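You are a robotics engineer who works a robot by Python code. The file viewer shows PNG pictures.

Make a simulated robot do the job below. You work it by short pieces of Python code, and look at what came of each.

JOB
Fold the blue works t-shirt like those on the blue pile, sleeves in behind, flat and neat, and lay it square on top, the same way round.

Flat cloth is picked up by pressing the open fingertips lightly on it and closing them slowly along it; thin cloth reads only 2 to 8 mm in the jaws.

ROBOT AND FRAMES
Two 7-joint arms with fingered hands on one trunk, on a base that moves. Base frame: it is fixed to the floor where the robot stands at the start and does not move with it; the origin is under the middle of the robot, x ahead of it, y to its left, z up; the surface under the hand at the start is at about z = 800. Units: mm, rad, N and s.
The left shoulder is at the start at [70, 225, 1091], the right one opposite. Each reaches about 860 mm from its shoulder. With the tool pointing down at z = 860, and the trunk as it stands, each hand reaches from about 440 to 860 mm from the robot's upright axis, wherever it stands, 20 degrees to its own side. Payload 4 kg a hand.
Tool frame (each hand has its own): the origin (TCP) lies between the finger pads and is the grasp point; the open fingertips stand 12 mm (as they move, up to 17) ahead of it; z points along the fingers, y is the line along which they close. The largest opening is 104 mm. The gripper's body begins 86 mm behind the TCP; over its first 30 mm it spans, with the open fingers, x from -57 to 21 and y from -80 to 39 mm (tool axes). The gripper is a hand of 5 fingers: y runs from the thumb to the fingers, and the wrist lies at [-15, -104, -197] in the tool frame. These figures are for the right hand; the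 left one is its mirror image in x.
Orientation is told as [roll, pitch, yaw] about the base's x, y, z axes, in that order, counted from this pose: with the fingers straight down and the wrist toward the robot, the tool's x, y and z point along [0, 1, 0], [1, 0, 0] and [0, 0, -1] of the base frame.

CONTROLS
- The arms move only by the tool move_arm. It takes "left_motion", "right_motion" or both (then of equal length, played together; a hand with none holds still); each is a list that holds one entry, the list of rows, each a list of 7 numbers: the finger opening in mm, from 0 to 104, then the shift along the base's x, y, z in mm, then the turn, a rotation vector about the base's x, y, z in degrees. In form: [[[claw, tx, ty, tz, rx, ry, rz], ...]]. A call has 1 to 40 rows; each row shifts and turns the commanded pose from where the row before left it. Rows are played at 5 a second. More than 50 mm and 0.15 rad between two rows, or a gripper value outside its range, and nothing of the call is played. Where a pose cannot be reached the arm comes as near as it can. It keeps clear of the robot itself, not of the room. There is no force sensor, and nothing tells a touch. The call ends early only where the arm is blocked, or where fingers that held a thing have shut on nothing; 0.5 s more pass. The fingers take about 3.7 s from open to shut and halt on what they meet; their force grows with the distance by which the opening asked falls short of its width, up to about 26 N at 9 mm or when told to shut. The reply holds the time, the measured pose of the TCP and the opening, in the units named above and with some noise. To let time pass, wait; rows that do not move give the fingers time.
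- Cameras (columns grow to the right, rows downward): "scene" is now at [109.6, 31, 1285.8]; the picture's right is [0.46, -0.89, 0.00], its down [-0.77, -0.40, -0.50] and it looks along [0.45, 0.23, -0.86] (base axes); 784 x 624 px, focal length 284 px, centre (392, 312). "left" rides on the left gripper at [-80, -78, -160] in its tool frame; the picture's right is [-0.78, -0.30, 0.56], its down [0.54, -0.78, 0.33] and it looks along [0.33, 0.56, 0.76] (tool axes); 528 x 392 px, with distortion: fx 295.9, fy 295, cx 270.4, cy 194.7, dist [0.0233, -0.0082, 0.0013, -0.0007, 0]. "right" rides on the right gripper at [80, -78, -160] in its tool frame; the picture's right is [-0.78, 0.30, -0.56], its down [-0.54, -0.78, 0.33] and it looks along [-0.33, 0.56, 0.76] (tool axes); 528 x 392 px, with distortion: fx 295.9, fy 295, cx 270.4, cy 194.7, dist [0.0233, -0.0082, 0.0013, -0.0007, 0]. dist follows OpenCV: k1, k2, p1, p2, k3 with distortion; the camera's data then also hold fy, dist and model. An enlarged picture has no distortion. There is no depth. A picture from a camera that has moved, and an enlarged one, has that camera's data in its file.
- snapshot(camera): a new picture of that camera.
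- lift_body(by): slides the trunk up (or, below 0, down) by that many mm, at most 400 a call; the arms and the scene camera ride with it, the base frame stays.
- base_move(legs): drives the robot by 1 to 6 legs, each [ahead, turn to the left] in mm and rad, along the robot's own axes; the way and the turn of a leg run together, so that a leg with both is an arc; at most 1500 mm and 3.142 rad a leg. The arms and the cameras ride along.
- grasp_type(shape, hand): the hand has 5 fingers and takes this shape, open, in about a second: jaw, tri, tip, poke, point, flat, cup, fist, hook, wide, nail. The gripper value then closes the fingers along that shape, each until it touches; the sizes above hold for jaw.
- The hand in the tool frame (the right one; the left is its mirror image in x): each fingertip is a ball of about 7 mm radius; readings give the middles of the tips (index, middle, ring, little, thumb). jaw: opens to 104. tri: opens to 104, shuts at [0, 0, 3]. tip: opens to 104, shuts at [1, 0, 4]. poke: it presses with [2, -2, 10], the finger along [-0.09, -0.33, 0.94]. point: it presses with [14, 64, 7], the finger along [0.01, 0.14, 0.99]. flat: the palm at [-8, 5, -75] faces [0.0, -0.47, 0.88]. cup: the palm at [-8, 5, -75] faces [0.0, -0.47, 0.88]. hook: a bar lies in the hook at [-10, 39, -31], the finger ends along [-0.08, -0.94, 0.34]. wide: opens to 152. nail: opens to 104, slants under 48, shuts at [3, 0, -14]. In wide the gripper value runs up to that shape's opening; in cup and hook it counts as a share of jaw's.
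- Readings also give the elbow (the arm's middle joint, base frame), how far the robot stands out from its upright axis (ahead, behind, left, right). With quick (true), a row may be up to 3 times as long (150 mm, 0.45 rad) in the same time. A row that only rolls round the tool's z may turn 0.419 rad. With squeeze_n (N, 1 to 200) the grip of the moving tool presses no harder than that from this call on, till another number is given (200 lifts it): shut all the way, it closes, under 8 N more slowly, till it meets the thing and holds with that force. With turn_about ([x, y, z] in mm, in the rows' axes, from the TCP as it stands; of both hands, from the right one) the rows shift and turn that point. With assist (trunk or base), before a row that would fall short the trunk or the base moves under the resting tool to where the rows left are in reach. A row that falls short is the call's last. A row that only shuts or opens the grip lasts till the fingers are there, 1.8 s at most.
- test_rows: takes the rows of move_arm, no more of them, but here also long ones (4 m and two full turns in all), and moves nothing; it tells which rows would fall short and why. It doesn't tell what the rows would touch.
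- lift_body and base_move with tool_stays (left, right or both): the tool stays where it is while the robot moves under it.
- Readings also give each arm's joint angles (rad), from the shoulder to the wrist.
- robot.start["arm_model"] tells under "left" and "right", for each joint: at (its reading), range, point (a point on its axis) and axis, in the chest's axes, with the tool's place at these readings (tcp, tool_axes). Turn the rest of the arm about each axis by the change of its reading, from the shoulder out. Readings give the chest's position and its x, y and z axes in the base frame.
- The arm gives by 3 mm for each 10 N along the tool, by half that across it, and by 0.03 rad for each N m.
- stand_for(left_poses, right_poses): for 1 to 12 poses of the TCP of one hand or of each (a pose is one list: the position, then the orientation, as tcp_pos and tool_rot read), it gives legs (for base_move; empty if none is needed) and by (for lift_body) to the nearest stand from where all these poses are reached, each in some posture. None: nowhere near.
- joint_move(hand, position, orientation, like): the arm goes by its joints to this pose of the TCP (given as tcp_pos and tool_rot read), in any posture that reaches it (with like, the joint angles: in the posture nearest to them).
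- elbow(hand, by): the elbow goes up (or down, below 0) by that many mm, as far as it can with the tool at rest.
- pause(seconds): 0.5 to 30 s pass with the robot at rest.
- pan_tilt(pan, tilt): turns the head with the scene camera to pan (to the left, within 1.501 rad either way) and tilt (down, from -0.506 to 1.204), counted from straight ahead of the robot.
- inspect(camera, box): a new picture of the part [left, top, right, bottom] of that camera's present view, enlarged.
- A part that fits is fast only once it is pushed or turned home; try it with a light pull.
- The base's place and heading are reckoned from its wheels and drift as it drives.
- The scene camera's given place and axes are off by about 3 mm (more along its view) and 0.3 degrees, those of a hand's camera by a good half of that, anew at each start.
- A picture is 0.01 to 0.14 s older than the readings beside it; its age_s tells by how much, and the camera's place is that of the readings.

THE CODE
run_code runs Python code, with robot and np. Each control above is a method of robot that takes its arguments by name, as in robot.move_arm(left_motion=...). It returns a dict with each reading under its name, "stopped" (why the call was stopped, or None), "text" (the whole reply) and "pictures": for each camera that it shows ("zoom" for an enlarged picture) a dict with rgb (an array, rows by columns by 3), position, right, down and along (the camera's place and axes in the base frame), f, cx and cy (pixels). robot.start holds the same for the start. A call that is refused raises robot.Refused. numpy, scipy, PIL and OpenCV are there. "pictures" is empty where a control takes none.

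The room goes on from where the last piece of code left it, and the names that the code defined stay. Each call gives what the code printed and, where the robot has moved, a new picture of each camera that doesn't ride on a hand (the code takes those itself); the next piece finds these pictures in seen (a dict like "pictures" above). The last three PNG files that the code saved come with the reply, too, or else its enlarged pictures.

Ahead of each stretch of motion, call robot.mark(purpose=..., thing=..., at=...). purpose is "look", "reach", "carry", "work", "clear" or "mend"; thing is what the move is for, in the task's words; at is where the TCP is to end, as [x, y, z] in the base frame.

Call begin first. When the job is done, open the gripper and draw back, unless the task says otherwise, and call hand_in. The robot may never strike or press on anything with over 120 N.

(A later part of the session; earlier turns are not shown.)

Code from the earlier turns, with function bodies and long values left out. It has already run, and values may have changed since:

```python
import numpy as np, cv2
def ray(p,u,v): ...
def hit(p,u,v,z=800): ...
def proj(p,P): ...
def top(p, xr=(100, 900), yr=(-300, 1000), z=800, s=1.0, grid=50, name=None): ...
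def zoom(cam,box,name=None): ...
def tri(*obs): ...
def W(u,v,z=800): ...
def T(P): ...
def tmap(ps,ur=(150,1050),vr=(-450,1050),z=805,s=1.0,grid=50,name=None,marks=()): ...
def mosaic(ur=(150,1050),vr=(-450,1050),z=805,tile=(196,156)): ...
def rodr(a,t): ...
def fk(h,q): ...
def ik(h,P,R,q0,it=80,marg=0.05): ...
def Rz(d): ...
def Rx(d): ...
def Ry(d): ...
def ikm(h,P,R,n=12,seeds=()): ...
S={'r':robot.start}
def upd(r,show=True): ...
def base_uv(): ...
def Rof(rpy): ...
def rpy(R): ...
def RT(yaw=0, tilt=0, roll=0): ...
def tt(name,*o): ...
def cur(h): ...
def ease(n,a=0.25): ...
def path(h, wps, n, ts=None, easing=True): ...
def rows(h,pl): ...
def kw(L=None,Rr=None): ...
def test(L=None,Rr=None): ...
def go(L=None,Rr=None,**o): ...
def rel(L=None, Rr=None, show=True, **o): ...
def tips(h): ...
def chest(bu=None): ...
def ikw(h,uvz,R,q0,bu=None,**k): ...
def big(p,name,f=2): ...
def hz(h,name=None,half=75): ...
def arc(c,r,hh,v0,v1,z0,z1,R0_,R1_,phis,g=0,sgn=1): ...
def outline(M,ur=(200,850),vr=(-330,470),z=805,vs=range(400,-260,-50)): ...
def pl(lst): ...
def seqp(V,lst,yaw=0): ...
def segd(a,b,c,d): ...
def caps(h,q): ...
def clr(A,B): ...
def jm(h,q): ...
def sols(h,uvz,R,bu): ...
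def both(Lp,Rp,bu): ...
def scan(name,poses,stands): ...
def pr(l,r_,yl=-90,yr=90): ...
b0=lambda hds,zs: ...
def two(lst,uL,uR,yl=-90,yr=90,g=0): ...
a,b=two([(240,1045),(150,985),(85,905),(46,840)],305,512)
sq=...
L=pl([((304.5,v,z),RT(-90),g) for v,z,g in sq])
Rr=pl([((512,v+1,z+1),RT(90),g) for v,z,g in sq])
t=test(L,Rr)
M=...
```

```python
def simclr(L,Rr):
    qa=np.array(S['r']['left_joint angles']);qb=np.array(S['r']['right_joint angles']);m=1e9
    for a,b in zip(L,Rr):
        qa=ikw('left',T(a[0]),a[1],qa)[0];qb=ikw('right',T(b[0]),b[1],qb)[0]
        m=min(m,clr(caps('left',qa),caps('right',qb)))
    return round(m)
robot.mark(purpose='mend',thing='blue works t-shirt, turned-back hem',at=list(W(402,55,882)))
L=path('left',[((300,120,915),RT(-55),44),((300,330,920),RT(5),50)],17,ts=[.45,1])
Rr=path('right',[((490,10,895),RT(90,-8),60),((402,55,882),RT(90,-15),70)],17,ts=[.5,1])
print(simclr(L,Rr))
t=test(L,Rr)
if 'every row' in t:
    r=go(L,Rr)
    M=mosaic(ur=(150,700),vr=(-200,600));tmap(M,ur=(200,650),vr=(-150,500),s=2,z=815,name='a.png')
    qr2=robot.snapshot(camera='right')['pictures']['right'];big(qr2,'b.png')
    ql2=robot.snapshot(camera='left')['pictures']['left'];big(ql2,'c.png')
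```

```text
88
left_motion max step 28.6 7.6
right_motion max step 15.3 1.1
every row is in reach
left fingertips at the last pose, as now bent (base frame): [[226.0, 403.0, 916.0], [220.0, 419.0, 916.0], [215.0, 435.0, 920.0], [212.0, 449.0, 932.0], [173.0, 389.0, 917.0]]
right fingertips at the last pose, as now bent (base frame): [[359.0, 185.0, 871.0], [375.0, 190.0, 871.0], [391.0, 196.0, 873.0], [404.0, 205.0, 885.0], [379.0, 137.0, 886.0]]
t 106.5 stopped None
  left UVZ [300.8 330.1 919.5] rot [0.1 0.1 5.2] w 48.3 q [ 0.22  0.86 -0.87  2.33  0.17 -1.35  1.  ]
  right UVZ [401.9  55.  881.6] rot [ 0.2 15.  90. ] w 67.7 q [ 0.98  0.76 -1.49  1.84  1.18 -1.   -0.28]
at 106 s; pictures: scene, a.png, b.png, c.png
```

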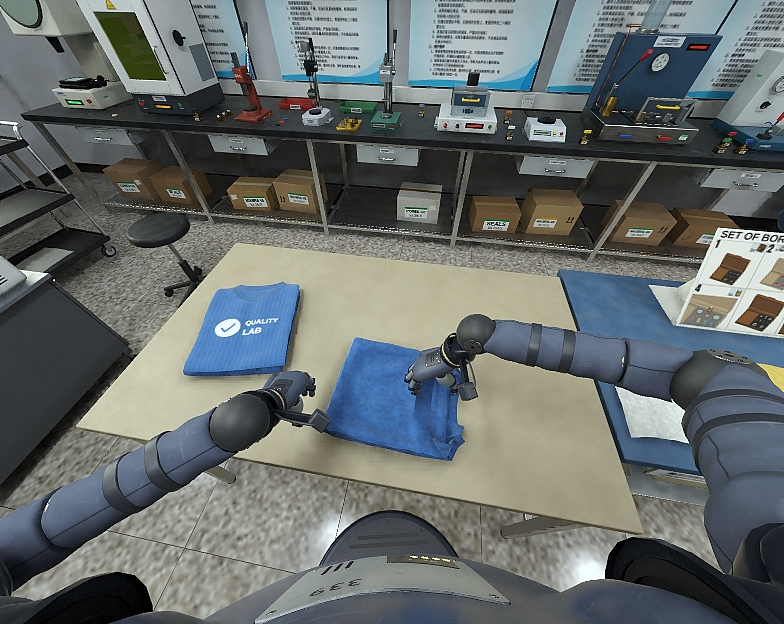

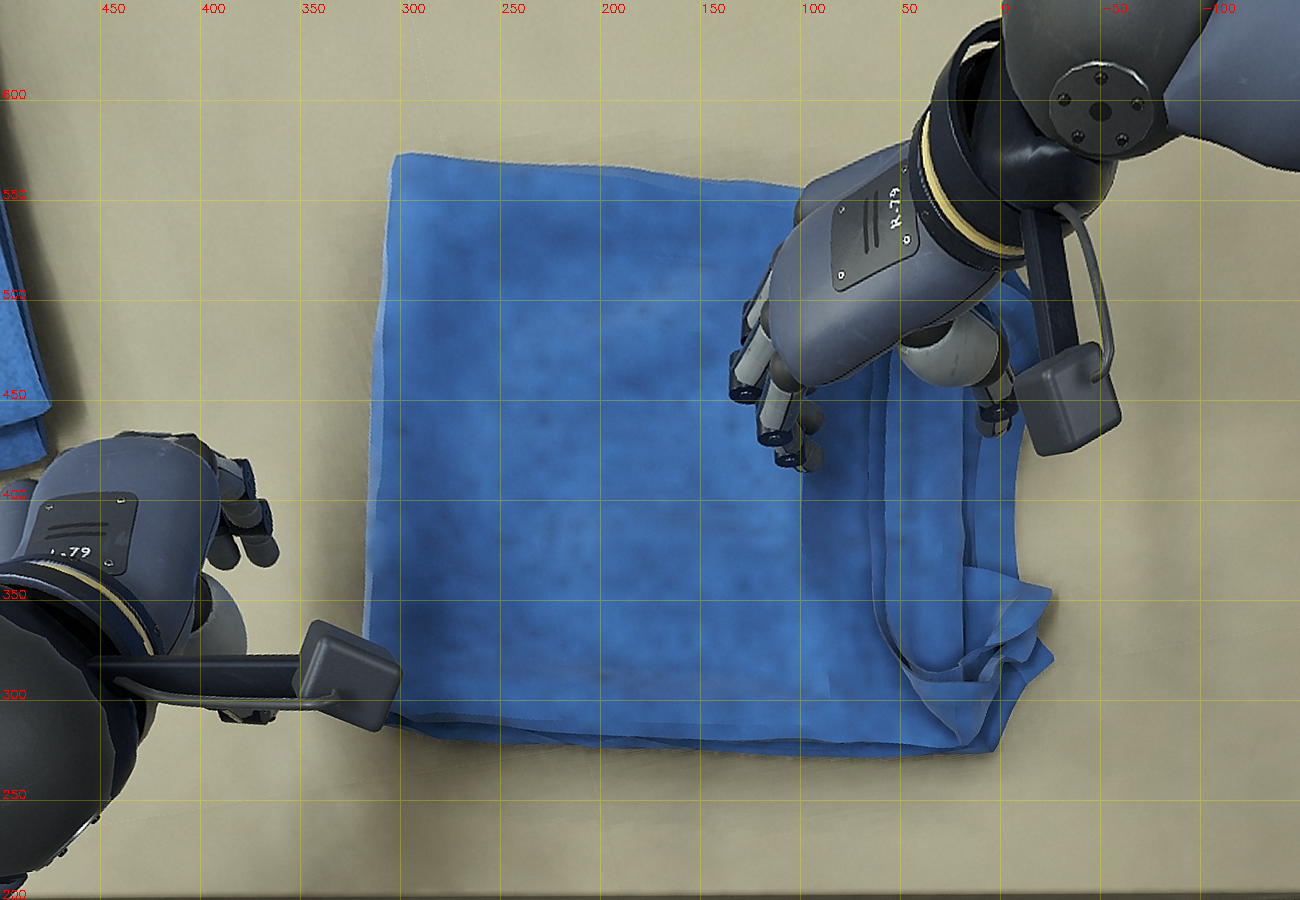

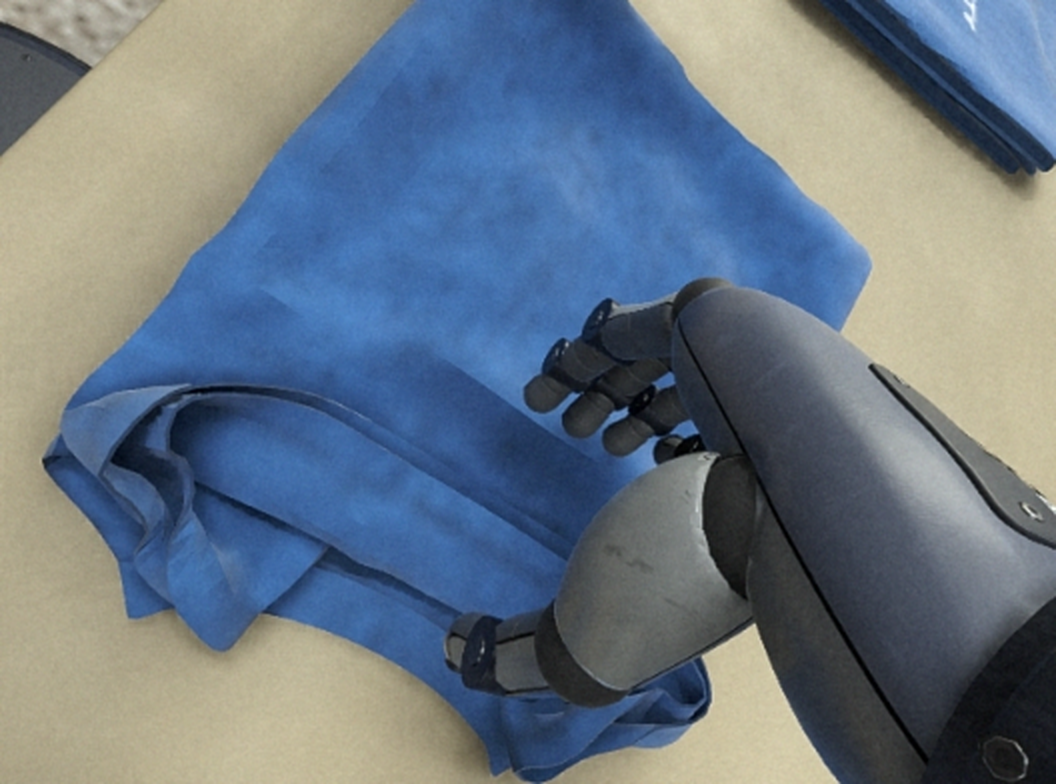

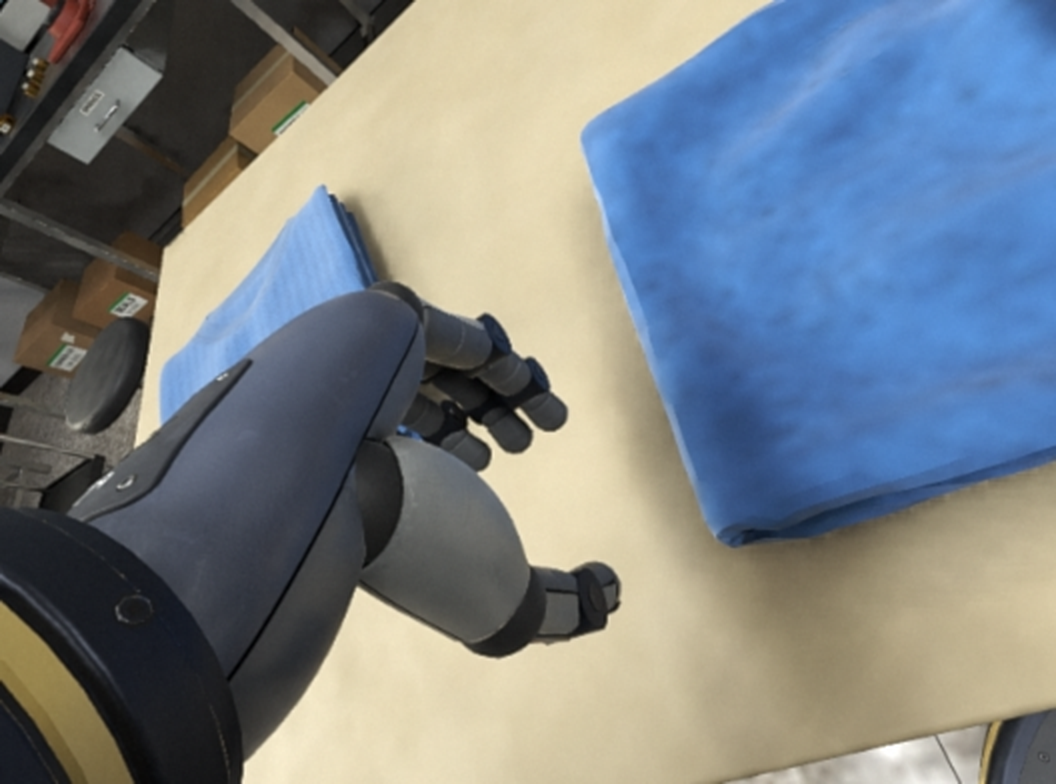

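```python
def gray(ps,ur,vr,z,s):
    im=tmap(ps,ur=ur,vr=vr,z=z,s=s,grid=0).astype(np.float32)
    m=(im[...,2]-im[...,0]>25)
    g=np.log(im.sum(-1)+10)
    g=cv2.GaussianBlur(g,(0,0),1.3*s)-cv2.GaussianBlur(g,(0,0),7*s)
    return g,cv2.erode(m.astype(np.uint8),np.ones((5,5),np.uint8))>0
def sweep(A,B,ur,vr,zs,win=25,s=1.0):
    sc=[]
    for z in zs:
        a,ma=gray(A,ur,vr,z,s);b,mb=gray(B,ur,vr,z,s);m=(ma&mb).astype(np.float32)
        k=(int(win*s),)*2;bl=lambda x:cv2.blur(x,k)
        n=bl(a*b*m)/np.sqrt(bl(a*a*m)*bl(b*b*m)+1e-12)
        n[bl(m)<0.7]=-1;sc.append(n)
    sc=np.array(sc);return np.array(zs)[sc.argmax(0)],sc.max(0)
def table(H,C,ur,vr,step=20,thr=0.55,vstep=None):
    vs=list(range(vr[1]-10,vr[0],-(vstep or step)));print('     '+' '.join('%4d'%v for v in vs))
    for u in range(ur[1]-10,ur[0],-step):
        print('%4d '%u+' '.join(('%4d'%H[ur[1]-u,vr[1]-v] if C[ur[1]-u,vr[1]-v]>thr else '   .') for v in vs))
ur,vr=(260,580),(-40,340)
H,C=sweep(M,[qr2],ur,vr,np.arange(798,860,1.5));table(H,C,ur,vr)
H,C=sweep(M,[ql2],ur,vr,np.arange(798,860,1.5));table(H,C,ur,vr)
```

```text
330  310  290  270  250  230  210  190  170  150  130  110   90   70   50   30   10  -10  -30
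 570    .    .    .    .    .    .    .    .    .    .    .    .    .    .    .    .    .    .    .
 550    .    .  832  835    .    .    .    .    .    .    .    .    .    .    .    .    .    .    .
 530    .    .    .  849  849    .    .    .    .    .    .    .    .    .    .    .    .    .    .
 510    .    .    .  837  831    .    .    .    .    .    .    .    .    .    .    .    .    .    .
 490    .    .  837  855  822  840    .    .    .    .    .    .    .    .    .    .    .    .    .
 470    .    .  835  828  820    .    .    .    .    .    .    .    .    .    .    .    .    .    .
 450    .    .  831  819  819    .    .    .    .    .    .    .    .  799  799  798    .    .    .
 430    .    .  832  820  819  819  817    .    .    .    .    .    .  801  802  798    .    .    .
 410    .    .  829  820  820  819  817  822    .    .    .    .  819  802  802  798    .    .    .
 390    .    .  835  825  819  817  819  822  823    .    .  819  819  805  807  798    .    .    .
 370    .    .    .  832  817  820  823  826  829  828  826  822  822  808  810  798    .    .    .
 350    .    .    .    .  825  822  822  823  826  826  825  822  823  810  811  798    .    .    .
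 330    .    .    .    .  832  825    .  819  817    .  813  811  814  819  820    .    .    .    .
 310    .    .    .  811  819  825    .    .    .    .    .    .  819  822    .    .    .    .    .
 290    .    .    .    .    .    .  843  846    .    .    .    .    .    .    .    .    .    .    .
 270    .    .    .    .    .    .    .    .    .    .    .    .    .    .    .    .    .    .    .
      330  310  290  270  250  230  210  190  170  150  130  110   90   70   50   30   10  -10  -30
 570    .    .    .  799    .    .    .  798    .    .    .    .    .    .    .    .    .    .    .
 550    .    .  825  834  829  826  828    .    .    .    .    .    .    .    .    .    .    .    .
 530    .    .    .  840  828  829  823  820  811    .    .    .    .    .    .    .    .    .    .
 510    .    .    .  837    .  819  814  814  816  802    .    .    .    .    .    .    .    .    .
 490    .    .    .  801  822    .  817  819  820    .    .    .    .    .    .    .    .    .    .
 470    .    .    .  853  816  817  820  813  813  853    .    .    .    .    .    .    .    .    .
 450    .    .  817  859  819  817  822  814  816  813    .    .    .    .    .    .    .    .    .
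 430    .    .  819  828  822  817  820  814  814  814    .    .    .    .    .    .    .    .    .
 410    .    .  820  826  826  817  819  820  817  817  859    .    .    .    .    .    .    .    .
 390    .    .  826  859  819  823  823  825  822    .    .    .    .    .    .    .    .    .    .
 370    .    .  823  837  826  829  829  828    .  817    .    .    .    .    .    .    .    .    .
 350    .    .  819  852  831  825  828  826    .    .    .    .    .    .    .    .    .    .    .
 330    .    .  819  852  843  831  825    .    .    .    .    .    .    .    .    .    .    .    .
 310    .    .  823  856  846  798  828    .    .    .    .    .    .    .    .    .    .    .    .
 290    .    .    .  832  811  810  849    .    .    .    .    .    .    .    .    .    .    .    .
 270    .    .    .    .    .    .    .    .    .    .    .    .    .    .    .    .    .    .    .
at 106 s; pictures: none, as the robot has not moved
```

```python
robot.mark(purpose='mend',thing='blue works t-shirt, stroke the hem out',at=list(W(402,-80,860)))
sq=[(52,866),(48,850),(43,839),(36,834),(27,832),(17,831.5),(6,831.5),(-6,831.5),(-18,831.5),(-30,831.5),(-42,831.5),(-54,831.5),(-66,831.5),(-76,834),(-82,845),(-82,862),(-76,880)]
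Rr=pl([((402,v,z),RT(90,-15),68) for v,z in sq])
t=test(None,Rr)
if 'every row' in t:
    r=go(None,Rr)
    M=mosaic(ur=(150,700),vr=(-200,600));tmap(M,ur=(200,650),vr=(-150,500),s=2,z=815,name='a.png')
    qr2=robot.snapshot(camera='right')['pictures']['right'];big(qr2,'b.png')
```

```text
right_motion max step 19.0 0.2
every row is in reach
right fingertips at the last pose, as now bent (base frame): [[391.0, 73.0, 865.0], [407.0, 78.0, 865.0], [423.0, 84.0, 869.0], [436.0, 89.0, 881.0], [419.0, -3.0, 888.0]]
t 110.4 stopped None
  left UVZ [300.5 329.9 919.6] rot [0.1 0.1 5.1] w 48.3 q [ 0.22  0.86 -0.87  2.34  0.17 -1.35  1.  ]
  right UVZ [401.6 -76.4 880.2] rot [-0.3 15.1 89.8] w 66.6 q [ 0.93  1.12 -1.48  1.92  1.34 -0.89 -0.59]
at 110 s; pictures: scene, a.png, b.png
```

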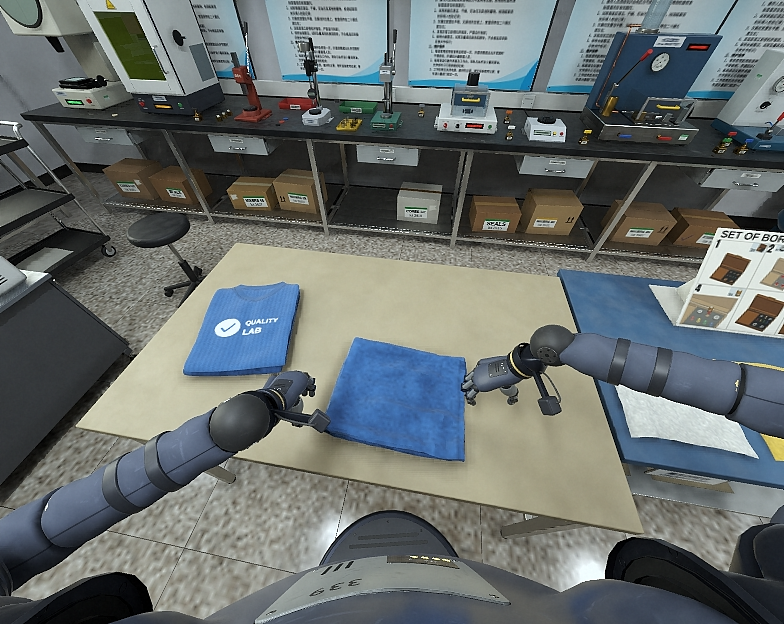

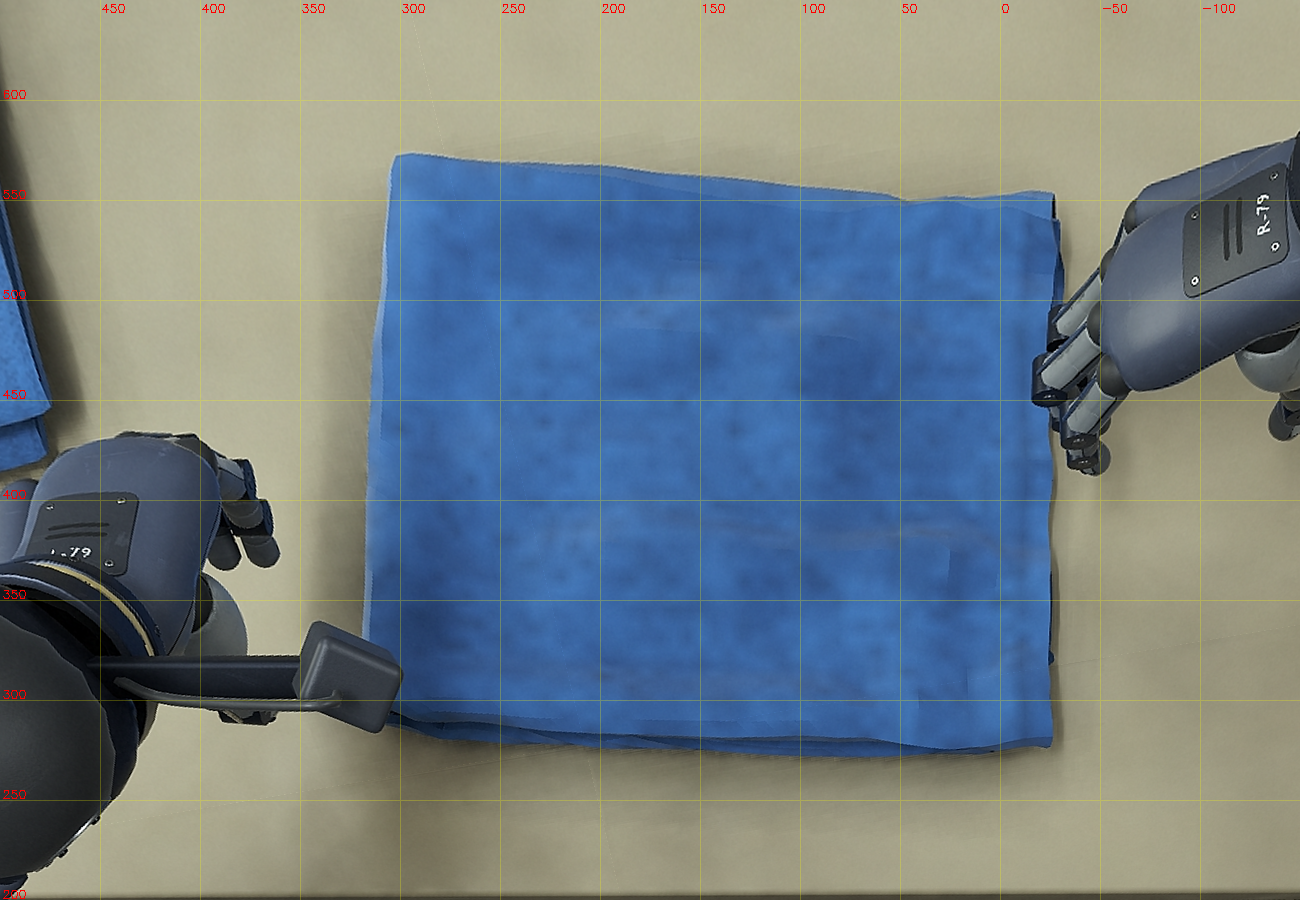

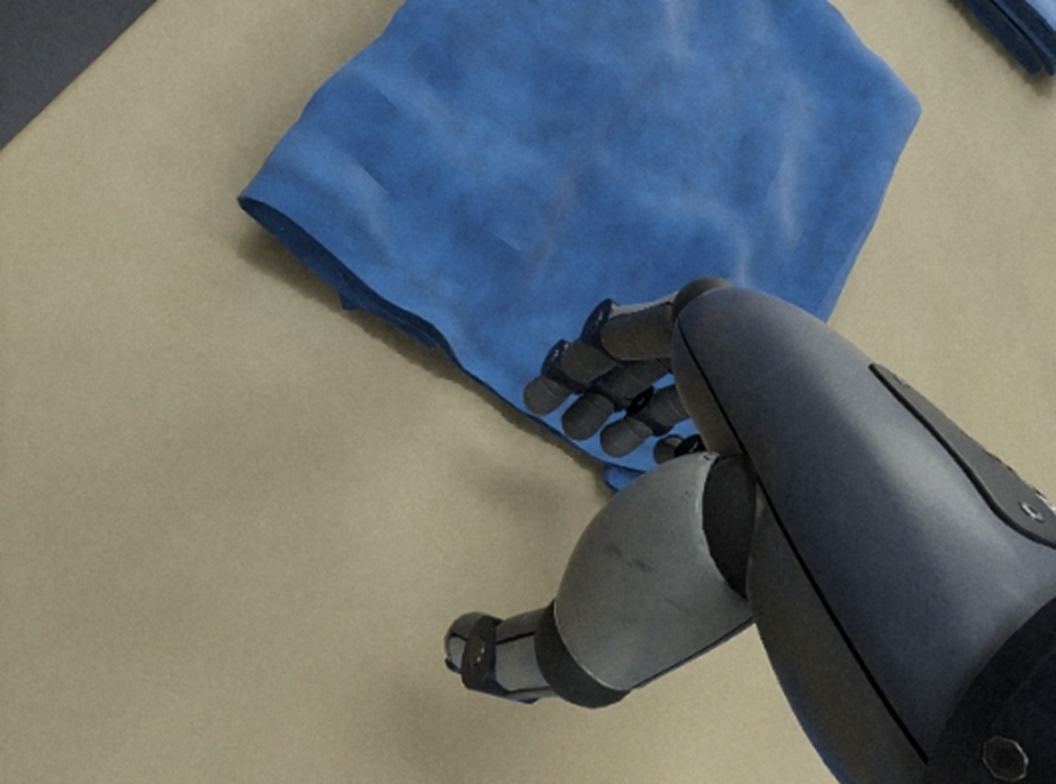

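```python
ql2=robot.snapshot(camera='left')['pictures']['left']
tmap([ql2],ur=(240,620),vr=(180,400),z=815,s=2.5,grid=20,name='a.png')
def Rg(h,yaw,tilt,roll=5): return RT(yaw,tilt,(-roll if h=='left' else roll))
# check the sense of the roll: wrists should move apart
print(T(Rg('left',90,0)@np.array([0,0,-200.])).round(0),T(Rg('right',90,0)@np.array([0,0,-200.])).round(0))
def caps(h,q):
    p,R,pts,_=fk(h,q);sx=1 if h=='right' else -1
    t=lambda x,y,z:p+R@np.array([sx*x,y,z])
    return [(pts[1],pts[3],55),(pts[3],pts[5],45),(pts[5],t(-15,-10,-90),45),(t(-15,0,-90),t(-15,0,-20),42),(t(85,-86,-172),t(10,-90,-170),26)]
def pk(z,t,v=290): return (((314,v,z),Rg('left',76,t)),((532,v-10,z),Rg('right',104,t)))
scan('pick',[pk(816,-8),pk(816,-17),pk(1000,-5),pk(1130,0)],[(-37,84,hd,z) for hd in (25,32,40,48) for z in (1308,1350,1400)])
pc=robot.snapshot(camera='scene')['pictures']['scene']
print('cabinet floor corner',T(hit(pc,130,355,0)).round(0))
```

```text
[-17.  -0. 199.] [ 17.   0. 199.]
pick
   (-37, 84, 25, 1308) [(60.0, 0.18, 0.58), (46.0, 0.31, 0.43), (65.0, 0.13, 0.83), (73.0, 0.15, 0.74)]
   (-37, 84, 32, 1308) [(60.0, 0.22, 0.81), (46.0, 0.33, 0.66), (65.0, 0.14, 0.99), (73.0, 0.15, 0.78)]
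   (-37, 84, 32, 1350) [(60.0, 0.35, 0.64), (46.0, 0.44, 0.57), (65.0, 0.15, 0.96), (73.0, 0.15, 0.9)]
   (-37, 84, 40, 1308) [(60.0, 0.27, 0.88), (46.0, 0.31, 0.85), (65.0, 0.18, 1.02), (73.0, 0.13, 0.85)]
   (-37, 84, 40, 1350) [(60.0, 0.38, 0.82), (46.0, 0.42, 0.81), (65.0, 0.15, 0.64), (73.0, 0.13, 0.93)]
   (-37, 84, 40, 1400) [(60.0, 0.34, 0.61), (46.0, 0.38, 0.57), (65.0, 0.13, 0.74), (73.0, 0.13, 0.95)]
   (-37, 84, 48, 1308) [(60.0, 0.32, 0.92), (46.0, 0.36, 0.83), (65.0, 0.15, 0.91), (73.0, 0.17, 0.84)]
   (-37, 84, 48, 1350) [(60.0, 0.3, 0.99), (46.0, 0.34, 0.8), (65.0, 0.14, 0.96), (73.0, 0.13, 0.84)]
   (-37, 84, 48, 1400) [(61.0, 0.25, 0.82), (46.0, 0.29, 0.81), (65.0, 0.15, 0.8), (73.0, 0.14, 0.86)]
cabinet floor corner [ 771. 1888.    0.]
at 110 s; pictures: a.png
```

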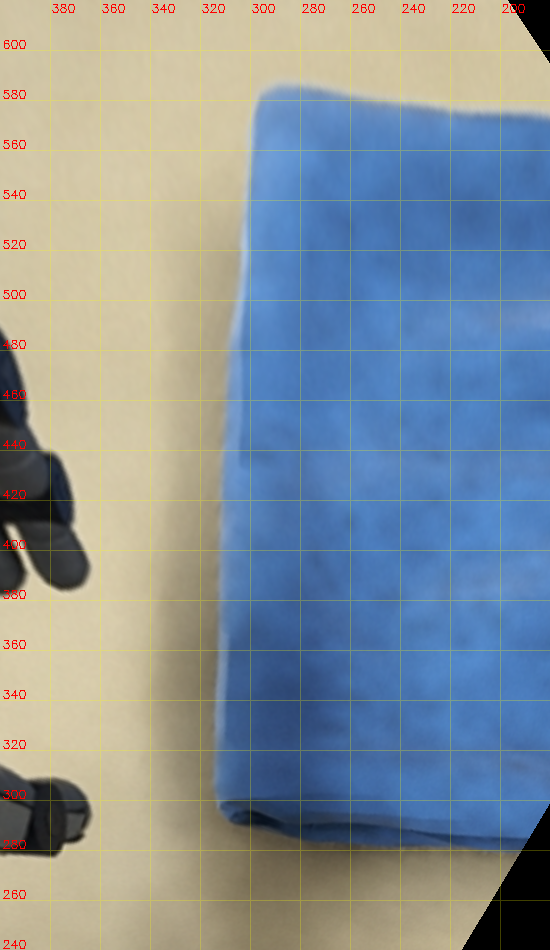

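```python
robot.mark(purpose='reach',thing='folded blue works t-shirt, its fold',at=list(W(324,296,860)))
r=upd(robot.lift_body(by=40),False)
r=upd(robot.base_move(legs=[[0,np.radians(26)]],tool_stays='left'))
print(base_uv())
L=path('left',[((320,300,895),Rg('left',66,-7),44),((324,296,860),Rg('left',76,-8),44)],14,ts=[.75,1])
Rr=path('right',[((525,265,890),Rg('right',104,-8),44),((528,283,860),Rg('right',104,-8),44)],14,ts=[.75,1])
print(simclr(L,Rr))
t=test(L,Rr)
if 'every row' in t:
    r=go(L,Rr)
    ql=robot.snapshot(camera='left')['pictures']['left'];qr=robot.snapshot(camera='right')['pictures']['right']
    tmap([ql],ur=(250,450),vr=(200,400),z=817,s=3,grid=20,name='a.png')
    tmap([qr],ur=(420,620),vr=(200,400),z=817,s=3,grid=20,name='b.png')
    zoom('scene',[330,270,530,430],'c.png')
```

```text
t 116.2 stopped None
  left UVZ [297.6 333.7 960. ] rot [0.2 0.1 6. ] w 48.3 q [ 0.52  0.38 -1.1   2.02  0.27 -1.35  0.66]
  right UVZ [427.2 139.8 919.7] rot [ -0.2  15.1 116.9] w 66.6 q [ 0.95  1.11 -1.5   1.92  1.35 -0.88 -0.6 ]
(array([-36.5,  84.5]), np.float64(38.9), 1348.2)
47
left_motion max step 11.2 6.9
right_motion max step 22.5 1.9
every row is in reach
left fingertips at the last pose, as now bent (base frame): [[236.0, 404.0, 852.0], [219.0, 404.0, 851.0], [202.0, 404.0, 853.0], [186.0, 408.0, 863.0], [232.0, 341.0, 862.0]]
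right fingertips at the last pose, as now bent (base frame): [[405.0, 448.0, 851.0], [420.0, 457.0, 849.0], [434.0, 465.0, 852.0], [447.0, 474.0, 863.0], [451.0, 380.0, 863.0]]
t 119.4 stopped None
  left UVZ [323.9 295.8 859.6] rot [-4.9  8.2 75.9] w 43.9 q [ 0.37 -0.04 -1.11  1.5  -0.2  -1.72  1.73]
  right UVZ [528.1 282.8 859.6] rot [  5.2   7.9 104.1] w 44.2 q [ 0.96  0.62 -1.37  1.07  1.69 -0.88 -0.88]
at 119 s; pictures: scene, a.png, b.png, c.png
```

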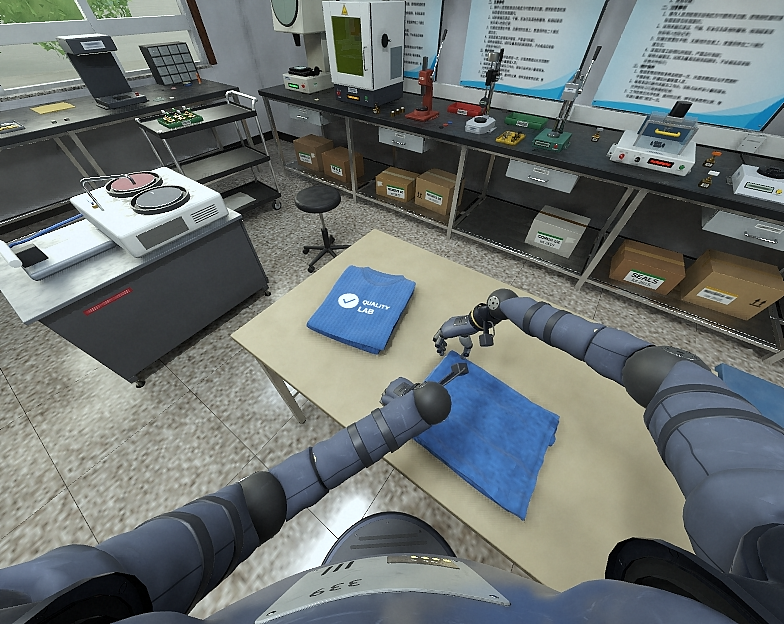

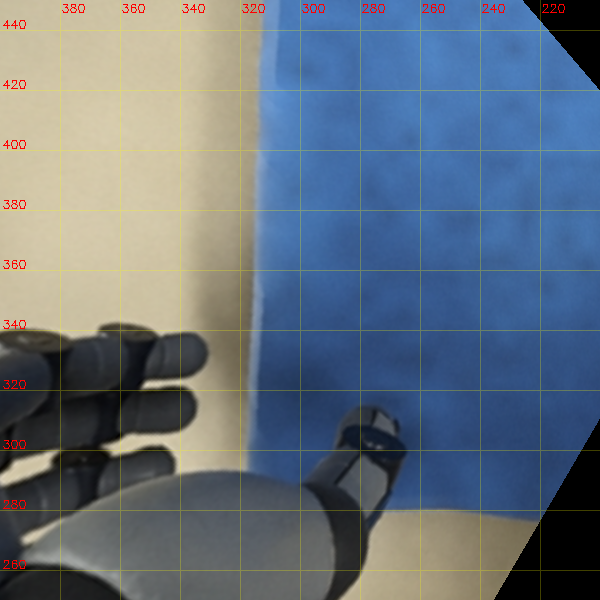

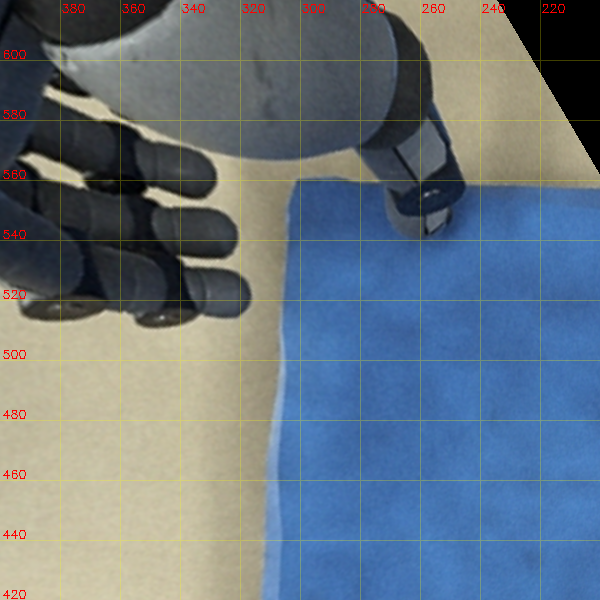

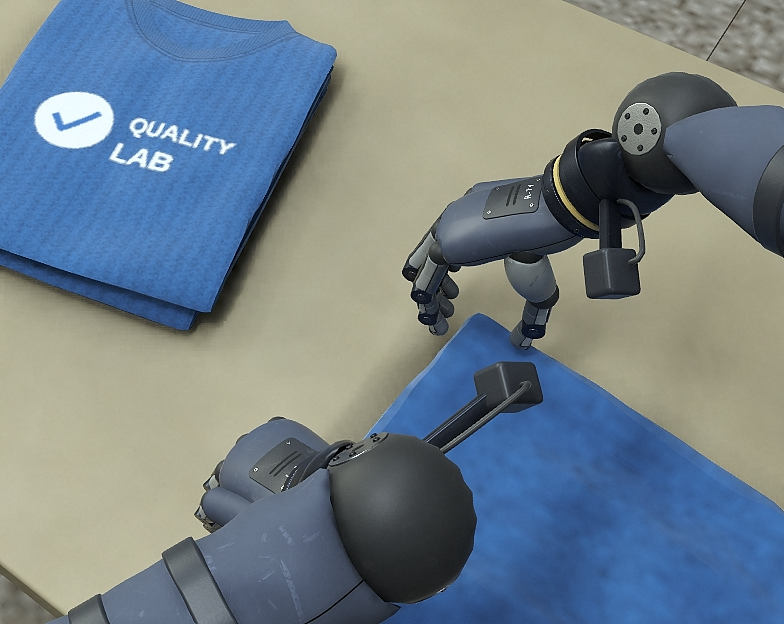

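```python
def hp(c,yaw,z,half=102,splay=14,tilt=0,roll=5,g=0,dv=0):
    # both hands about a centre c=(U,V); yaw is the heading of the pair
    a=np.array([np.cos(np.radians(yaw)),np.sin(np.radians(yaw))]);b=np.array([-a[1],a[0]]);c=np.array(c,float)
    l=c+b*half+a*dv;r_=c-b*half-a*dv
    return ((l[0],l[1],z),Rg('left',yaw-splay,tilt,roll),g),((r_[0],r_[1],z),Rg('right',yaw+splay,tilt,roll),g)
w=[hp((426,293),90,815,tilt=-8,dv=5),hp((426,274),90,815,tilt=-17,dv=5),hp((426,280),90,950,tilt=-12,dv=5),hp((426,300),90,1130,tilt=-5,dv=5),hp((380,395),45,1185,dv=5)]
L2=path('left',[x[0] for x in w],36,ts=[.1,.2,.4,.65,1],easing=False);R2=path('right',[x[1] for x in w],36,ts=[.1,.2,.4,.65,1],easing=False)
t=test(L2,R2);print(simclr(L2,R2))
if 'every row' in t:
    robot.mark(purpose='reach',thing='folded blue works t-shirt, its fold',at=list(W(324,299.5,815)))
    L=path('left',[((324,299.5,840),Rg('left',76,-7.5),48),((324,299.5,815),Rg('left',76,-7.5),48)],8)
    Rr=path('right',[((528,289,840),Rg('right',104,-7.5),48),((528,289,815),Rg('right',104,-7.5),48)],8)
    r=go(L,Rr);print(tips('left'),tips('right'))
    hz('left','a.png',90);hz('right','b.png',90)
```

```text
left_motion max step 24.8 3.6
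right_motion max step 24.8 3.6
every row is in reach
left fingertips at the last pose, as now bent (base frame): [[195.0, 555.0, 1182.0], [183.0, 567.0, 1181.0], [171.0, 579.0, 1183.0], [161.0, 591.0, 1194.0], [151.0, 516.0, 1182.0]]
right fingertips at the last pose, as now bent (base frame): [[346.0, 460.0, 1182.0], [362.0, 455.0, 1180.0], [378.0, 451.0, 1182.0], [395.0, 449.0, 1194.0], [336.0, 401.0, 1182.0]]
33
t 121.5 stopped None
  left UVZ [324.1 299.3 816.5] rot [-4.9  7.3 75.9] w 46.9 q [ 0.42 -0.03 -1.21  1.36 -0.14 -1.6   1.84]
  right UVZ [528.1 289.6 816.5] rot [  4.7   7.7 104. ] w 47.6 q [ 0.9   0.51 -1.35  0.88  1.71 -0.84 -1.02]
[[337.4 327.3 809.8]
 [321.8 331.6 807.8]
 [304.7 334.8 810.2]
 [289.8 344.  819.9]
 [315.7 268.4 817.5]] [[515.3 317.  808.9]
 [531.8 320.8 808.9]
 [548.  325.3 808.9]
 [563.1 333.1 820.5]
 [535.1 258.  818.1]]
at 121 s; pictures: scene, a.png, b.png
```

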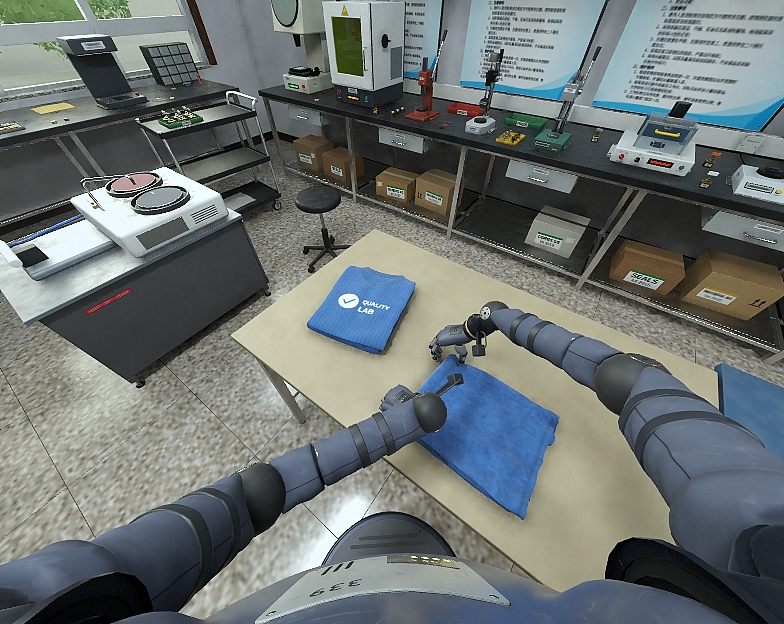

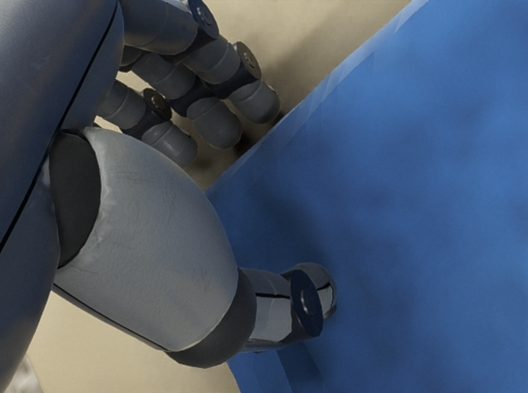

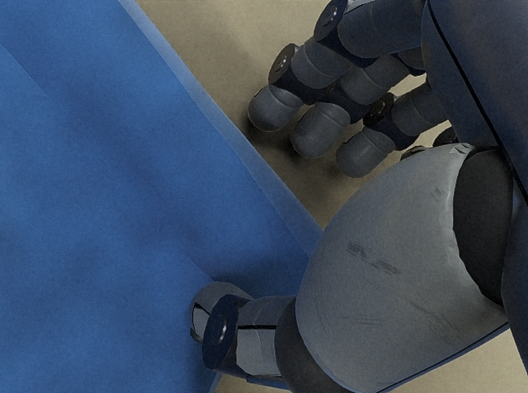

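```python
robot.mark(purpose='work',thing='folded blue works t-shirt, pinch its fold',at=list(W(319,280,816)))
gs=[44,40,36,32,28,24,20,16,13,0,0,0,0];ds=np.cumsum([2,2,2,2,2,2,2,2,1.5,2,1.5,0,0]);tl=[-7.6,-8.1,-8.7,-9.4,-10.3,-11.4,-12.7,-14,-15,-16,-16,-16,-16]
def cl(h,yaw):
    p=T(cur(h)[0]);a=np.array([np.cos(np.radians(yaw)),np.sin(np.radians(yaw))])
    return pl([((p[0]-a[0]*d,p[1]-a[1]*d,p[2]-0.5),Rg(h,yaw,t),g) for g,d,t in zip(gs,ds,tl)])
r=go(cl('left',76),cl('right',104))
print(r['left_fingertips'],r['right_fingertips'])
hz('left','a.png',90);hz('right','b.png',90);zoom('scene',[390,320,510,420],'c.png');
```

```text
t 124.6 stopped None
  left UVZ [319.6 278.9 816. ] rot [-5.1 15.9 76.3] w 9.2 q [ 0.39 -0.03 -1.14  1.39 -0.04 -1.58  1.8 ]
  right UVZ [533.4 269.5 816.5] rot [  5.2  15.7 103.9] w 8.2 q [ 0.95  0.51 -1.42  0.88  1.62 -0.91 -0.88]
[[-5.0, 15.3, 3.6], [10.8, 12.6, 4.1], [28.2, 8.7, 0.4], [42.0, 9.8, -12.3], [-1.4, -4.1, 1.5]] [[6.0, 12.9, 3.5], [-10.9, 11.8, 3.2], [-29.1, 7.4, 0.7], [-41.5, 7.7, -12.1], [3.2, -5.6, 0.9]]
at 125 s; pictures: scene, a.png, b.png, c.png
```

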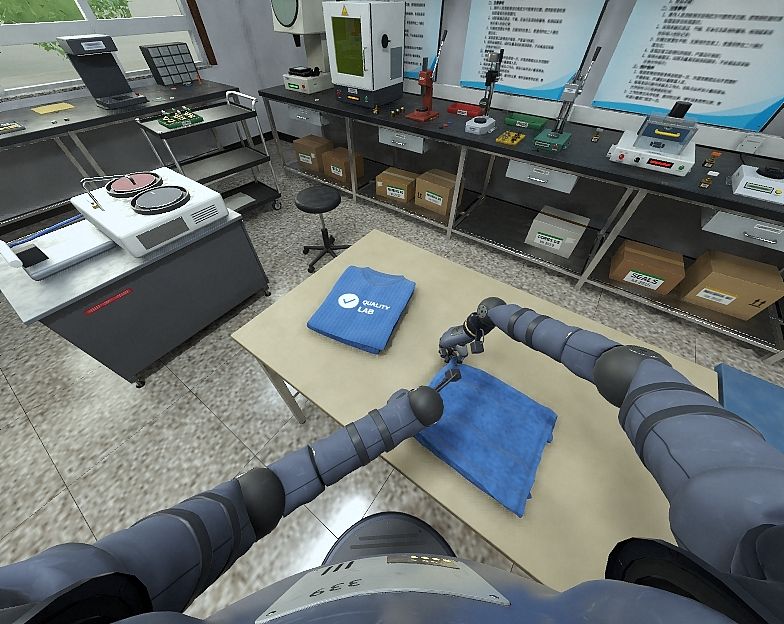

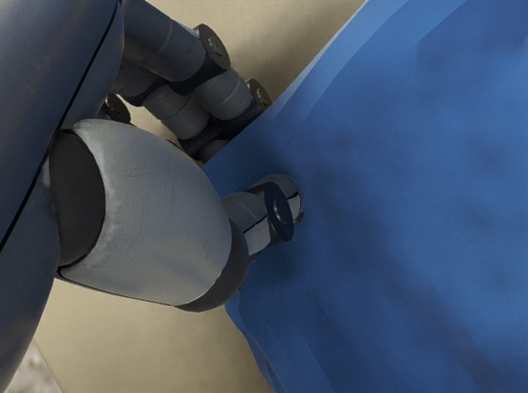

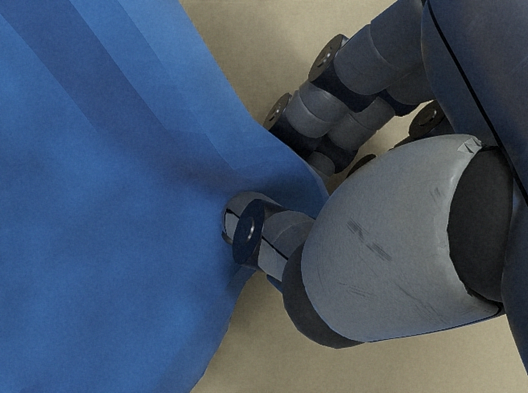

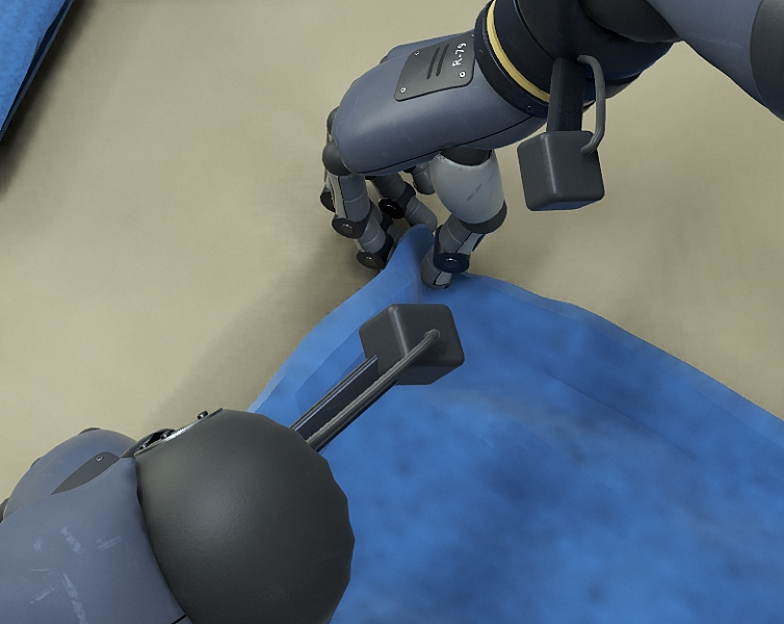

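```python
robot.mark(purpose='carry',thing='folded blue works t-shirt',at=list(W(426,276,940)))
w=[hp((426.5,274),90,850,half=107,tilt=-15,dv=5),hp((426.5,272),90,940,half=107,tilt=-10,dv=5)]
L=path('left',[x[0] for x in w],10);Rr=path('right',[x[1] for x in w],10)
r=go(L,Rr)
print(r['left_fingertips'],r['right_fingertips'])
hz('left','a.png',110);hz('right','b.png',110);zoom('scene',[360,300,620,520],'c.png');
```

```text
t 127.6 stopped None
  left UVZ [319.7 277.3 939.1] rot [-5.1 10.1 75.9] w 6.5 q [ 0.55 -0.02 -1.21  1.7   0.03 -1.96  1.84]
  right UVZ [533.6 266.8 937.9] rot [  4.7  10.1 104.2] w 5.1 q [ 1.08  0.75 -1.39  1.3   1.64 -0.99 -0.7 ]
[[-6.8, 13.7, 3.6], [9.9, 11.3, 4.6], [28.0, 6.2, 0.8], [42.5, 8.3, -12.1], [-3.4, -5.9, 1.5]] [[3.9, 12.9, 5.5], [-11.6, 11.5, 3.9], [-26.4, 5.2, -0.3], [-41.6, 5.6, -12.6], [3.1, -4.9, 0.9]]
at 128 s; pictures: scene, a.png, b.png, c.png
```

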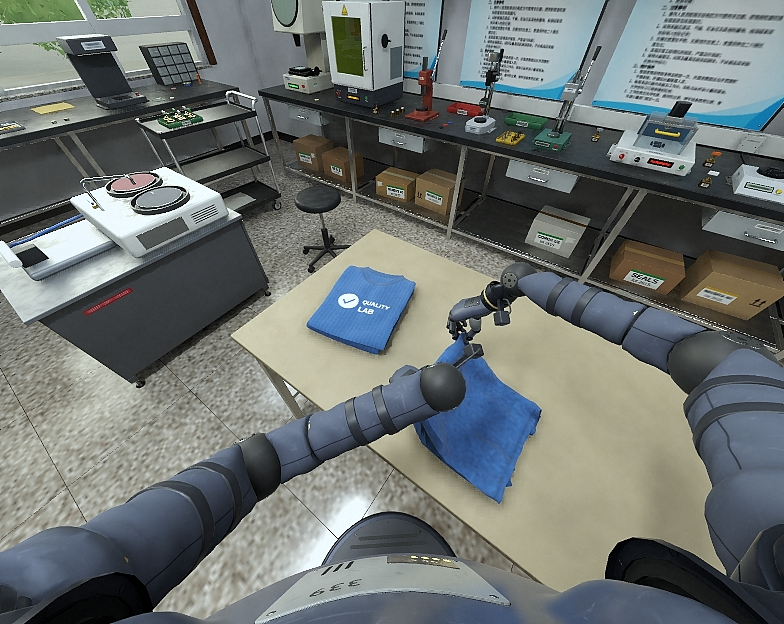

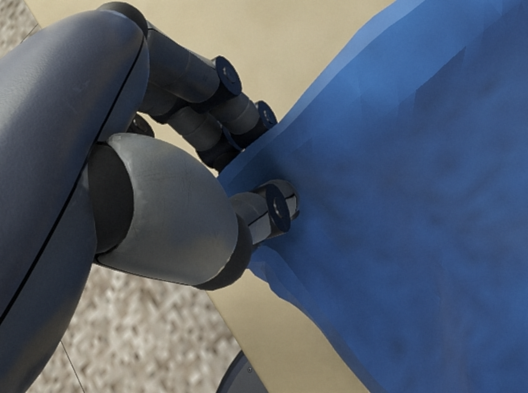

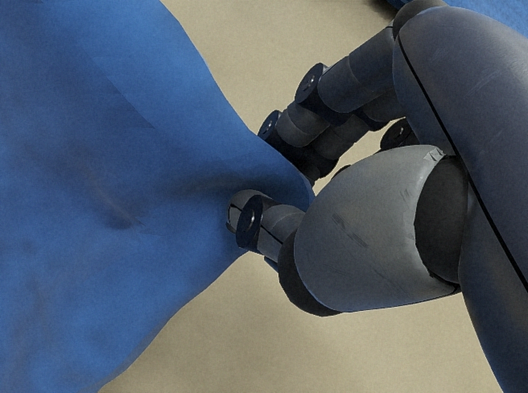

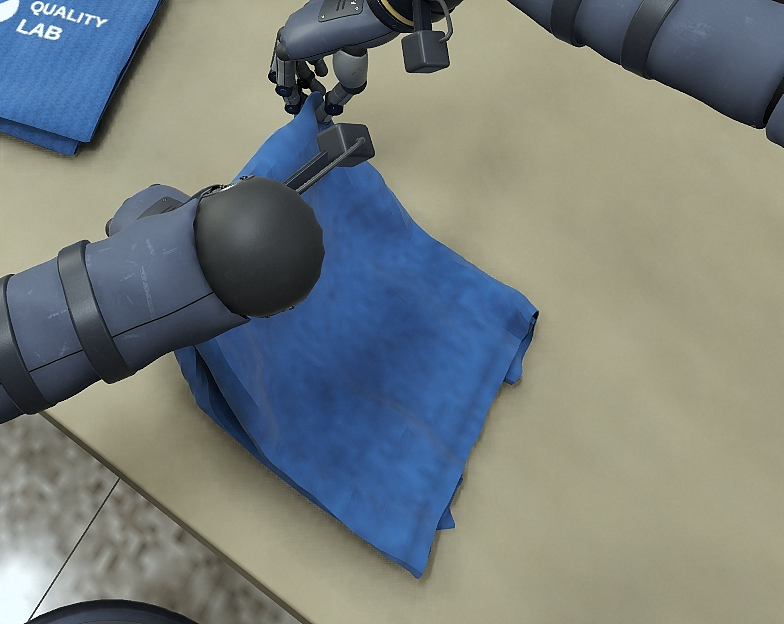

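```python
robot.mark(purpose='carry',thing='folded blue works t-shirt',at=list(W(380,395,1190)))
w=[hp((426.5,272),89,1040,half=107,tilt=-6,dv=5),hp((424,285),84,1135,half=107,tilt=-2,dv=5),hp((405,335),65,1180,half=107,dv=5),hp((380,395),43,1190,half=107,dv=5)]
ts=[.25,.5,.76,1]
L=path('left',[x[0] for x in w],26,ts=ts);Rr=path('right',[x[1] for x in w],26,ts=ts)
t=test(L,Rr);print(simclr(L,Rr))
if 'every row' in t:
    r=go(L,Rr)
    print(r['left_fingertips'],r['right_fingertips'])
    big(robot.snapshot(camera='left')['pictures']['left'],'a.png');big(robot.snapshot(camera='right')['pictures']['right'],'b.png')
    zoom('scene',[270,200,530,420],'c.png')
```

```text
left_motion max step 19.6 4.2
right_motion max step 19.3 4.2
every row is in reach
left fingertips at the last pose, as now bent (base frame): [[183.0, 548.0, 1187.0], [168.0, 558.0, 1186.0], [153.0, 568.0, 1187.0], [143.0, 579.0, 1199.0], [166.0, 537.0, 1190.0]]
right fingertips at the last pose, as now bent (base frame): [[346.0, 438.0, 1186.0], [360.0, 431.0, 1186.0], [373.0, 421.0, 1188.0], [389.0, 417.0, 1199.0], [342.0, 420.0, 1190.0]]
53
t 133.7 stopped None
  left UVZ [ 310.4  476.5 1189.8] rot [-5.1  0.  29.1] w 5.1 q [ 1.78  0.72 -1.7   2.05  1.13 -1.2   1.3 ]
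  right UVZ [ 449.5  313.5 1190.8] rot [ 5.3 -0.1 56.9] w 1.7 q [ 1.48  0.88 -1.34  2.04  1.15 -1.26  0.92]
[[-9.8, 13.5, 4.9], [11.6, 10.6, 3.3], [27.4, 6.4, -0.2], [42.4, 7.1, -12.0], [-4.2, -5.0, 1.0]] [[12.1, 11.0, 4.4], [-11.2, 12.3, 5.4], [-26.4, 3.1, -0.8], [-42.8, 5.4, -12.2], [3.1, -6.6, 1.7]]
at 135 s; pictures: scene, a.png, b.png, c.png
```

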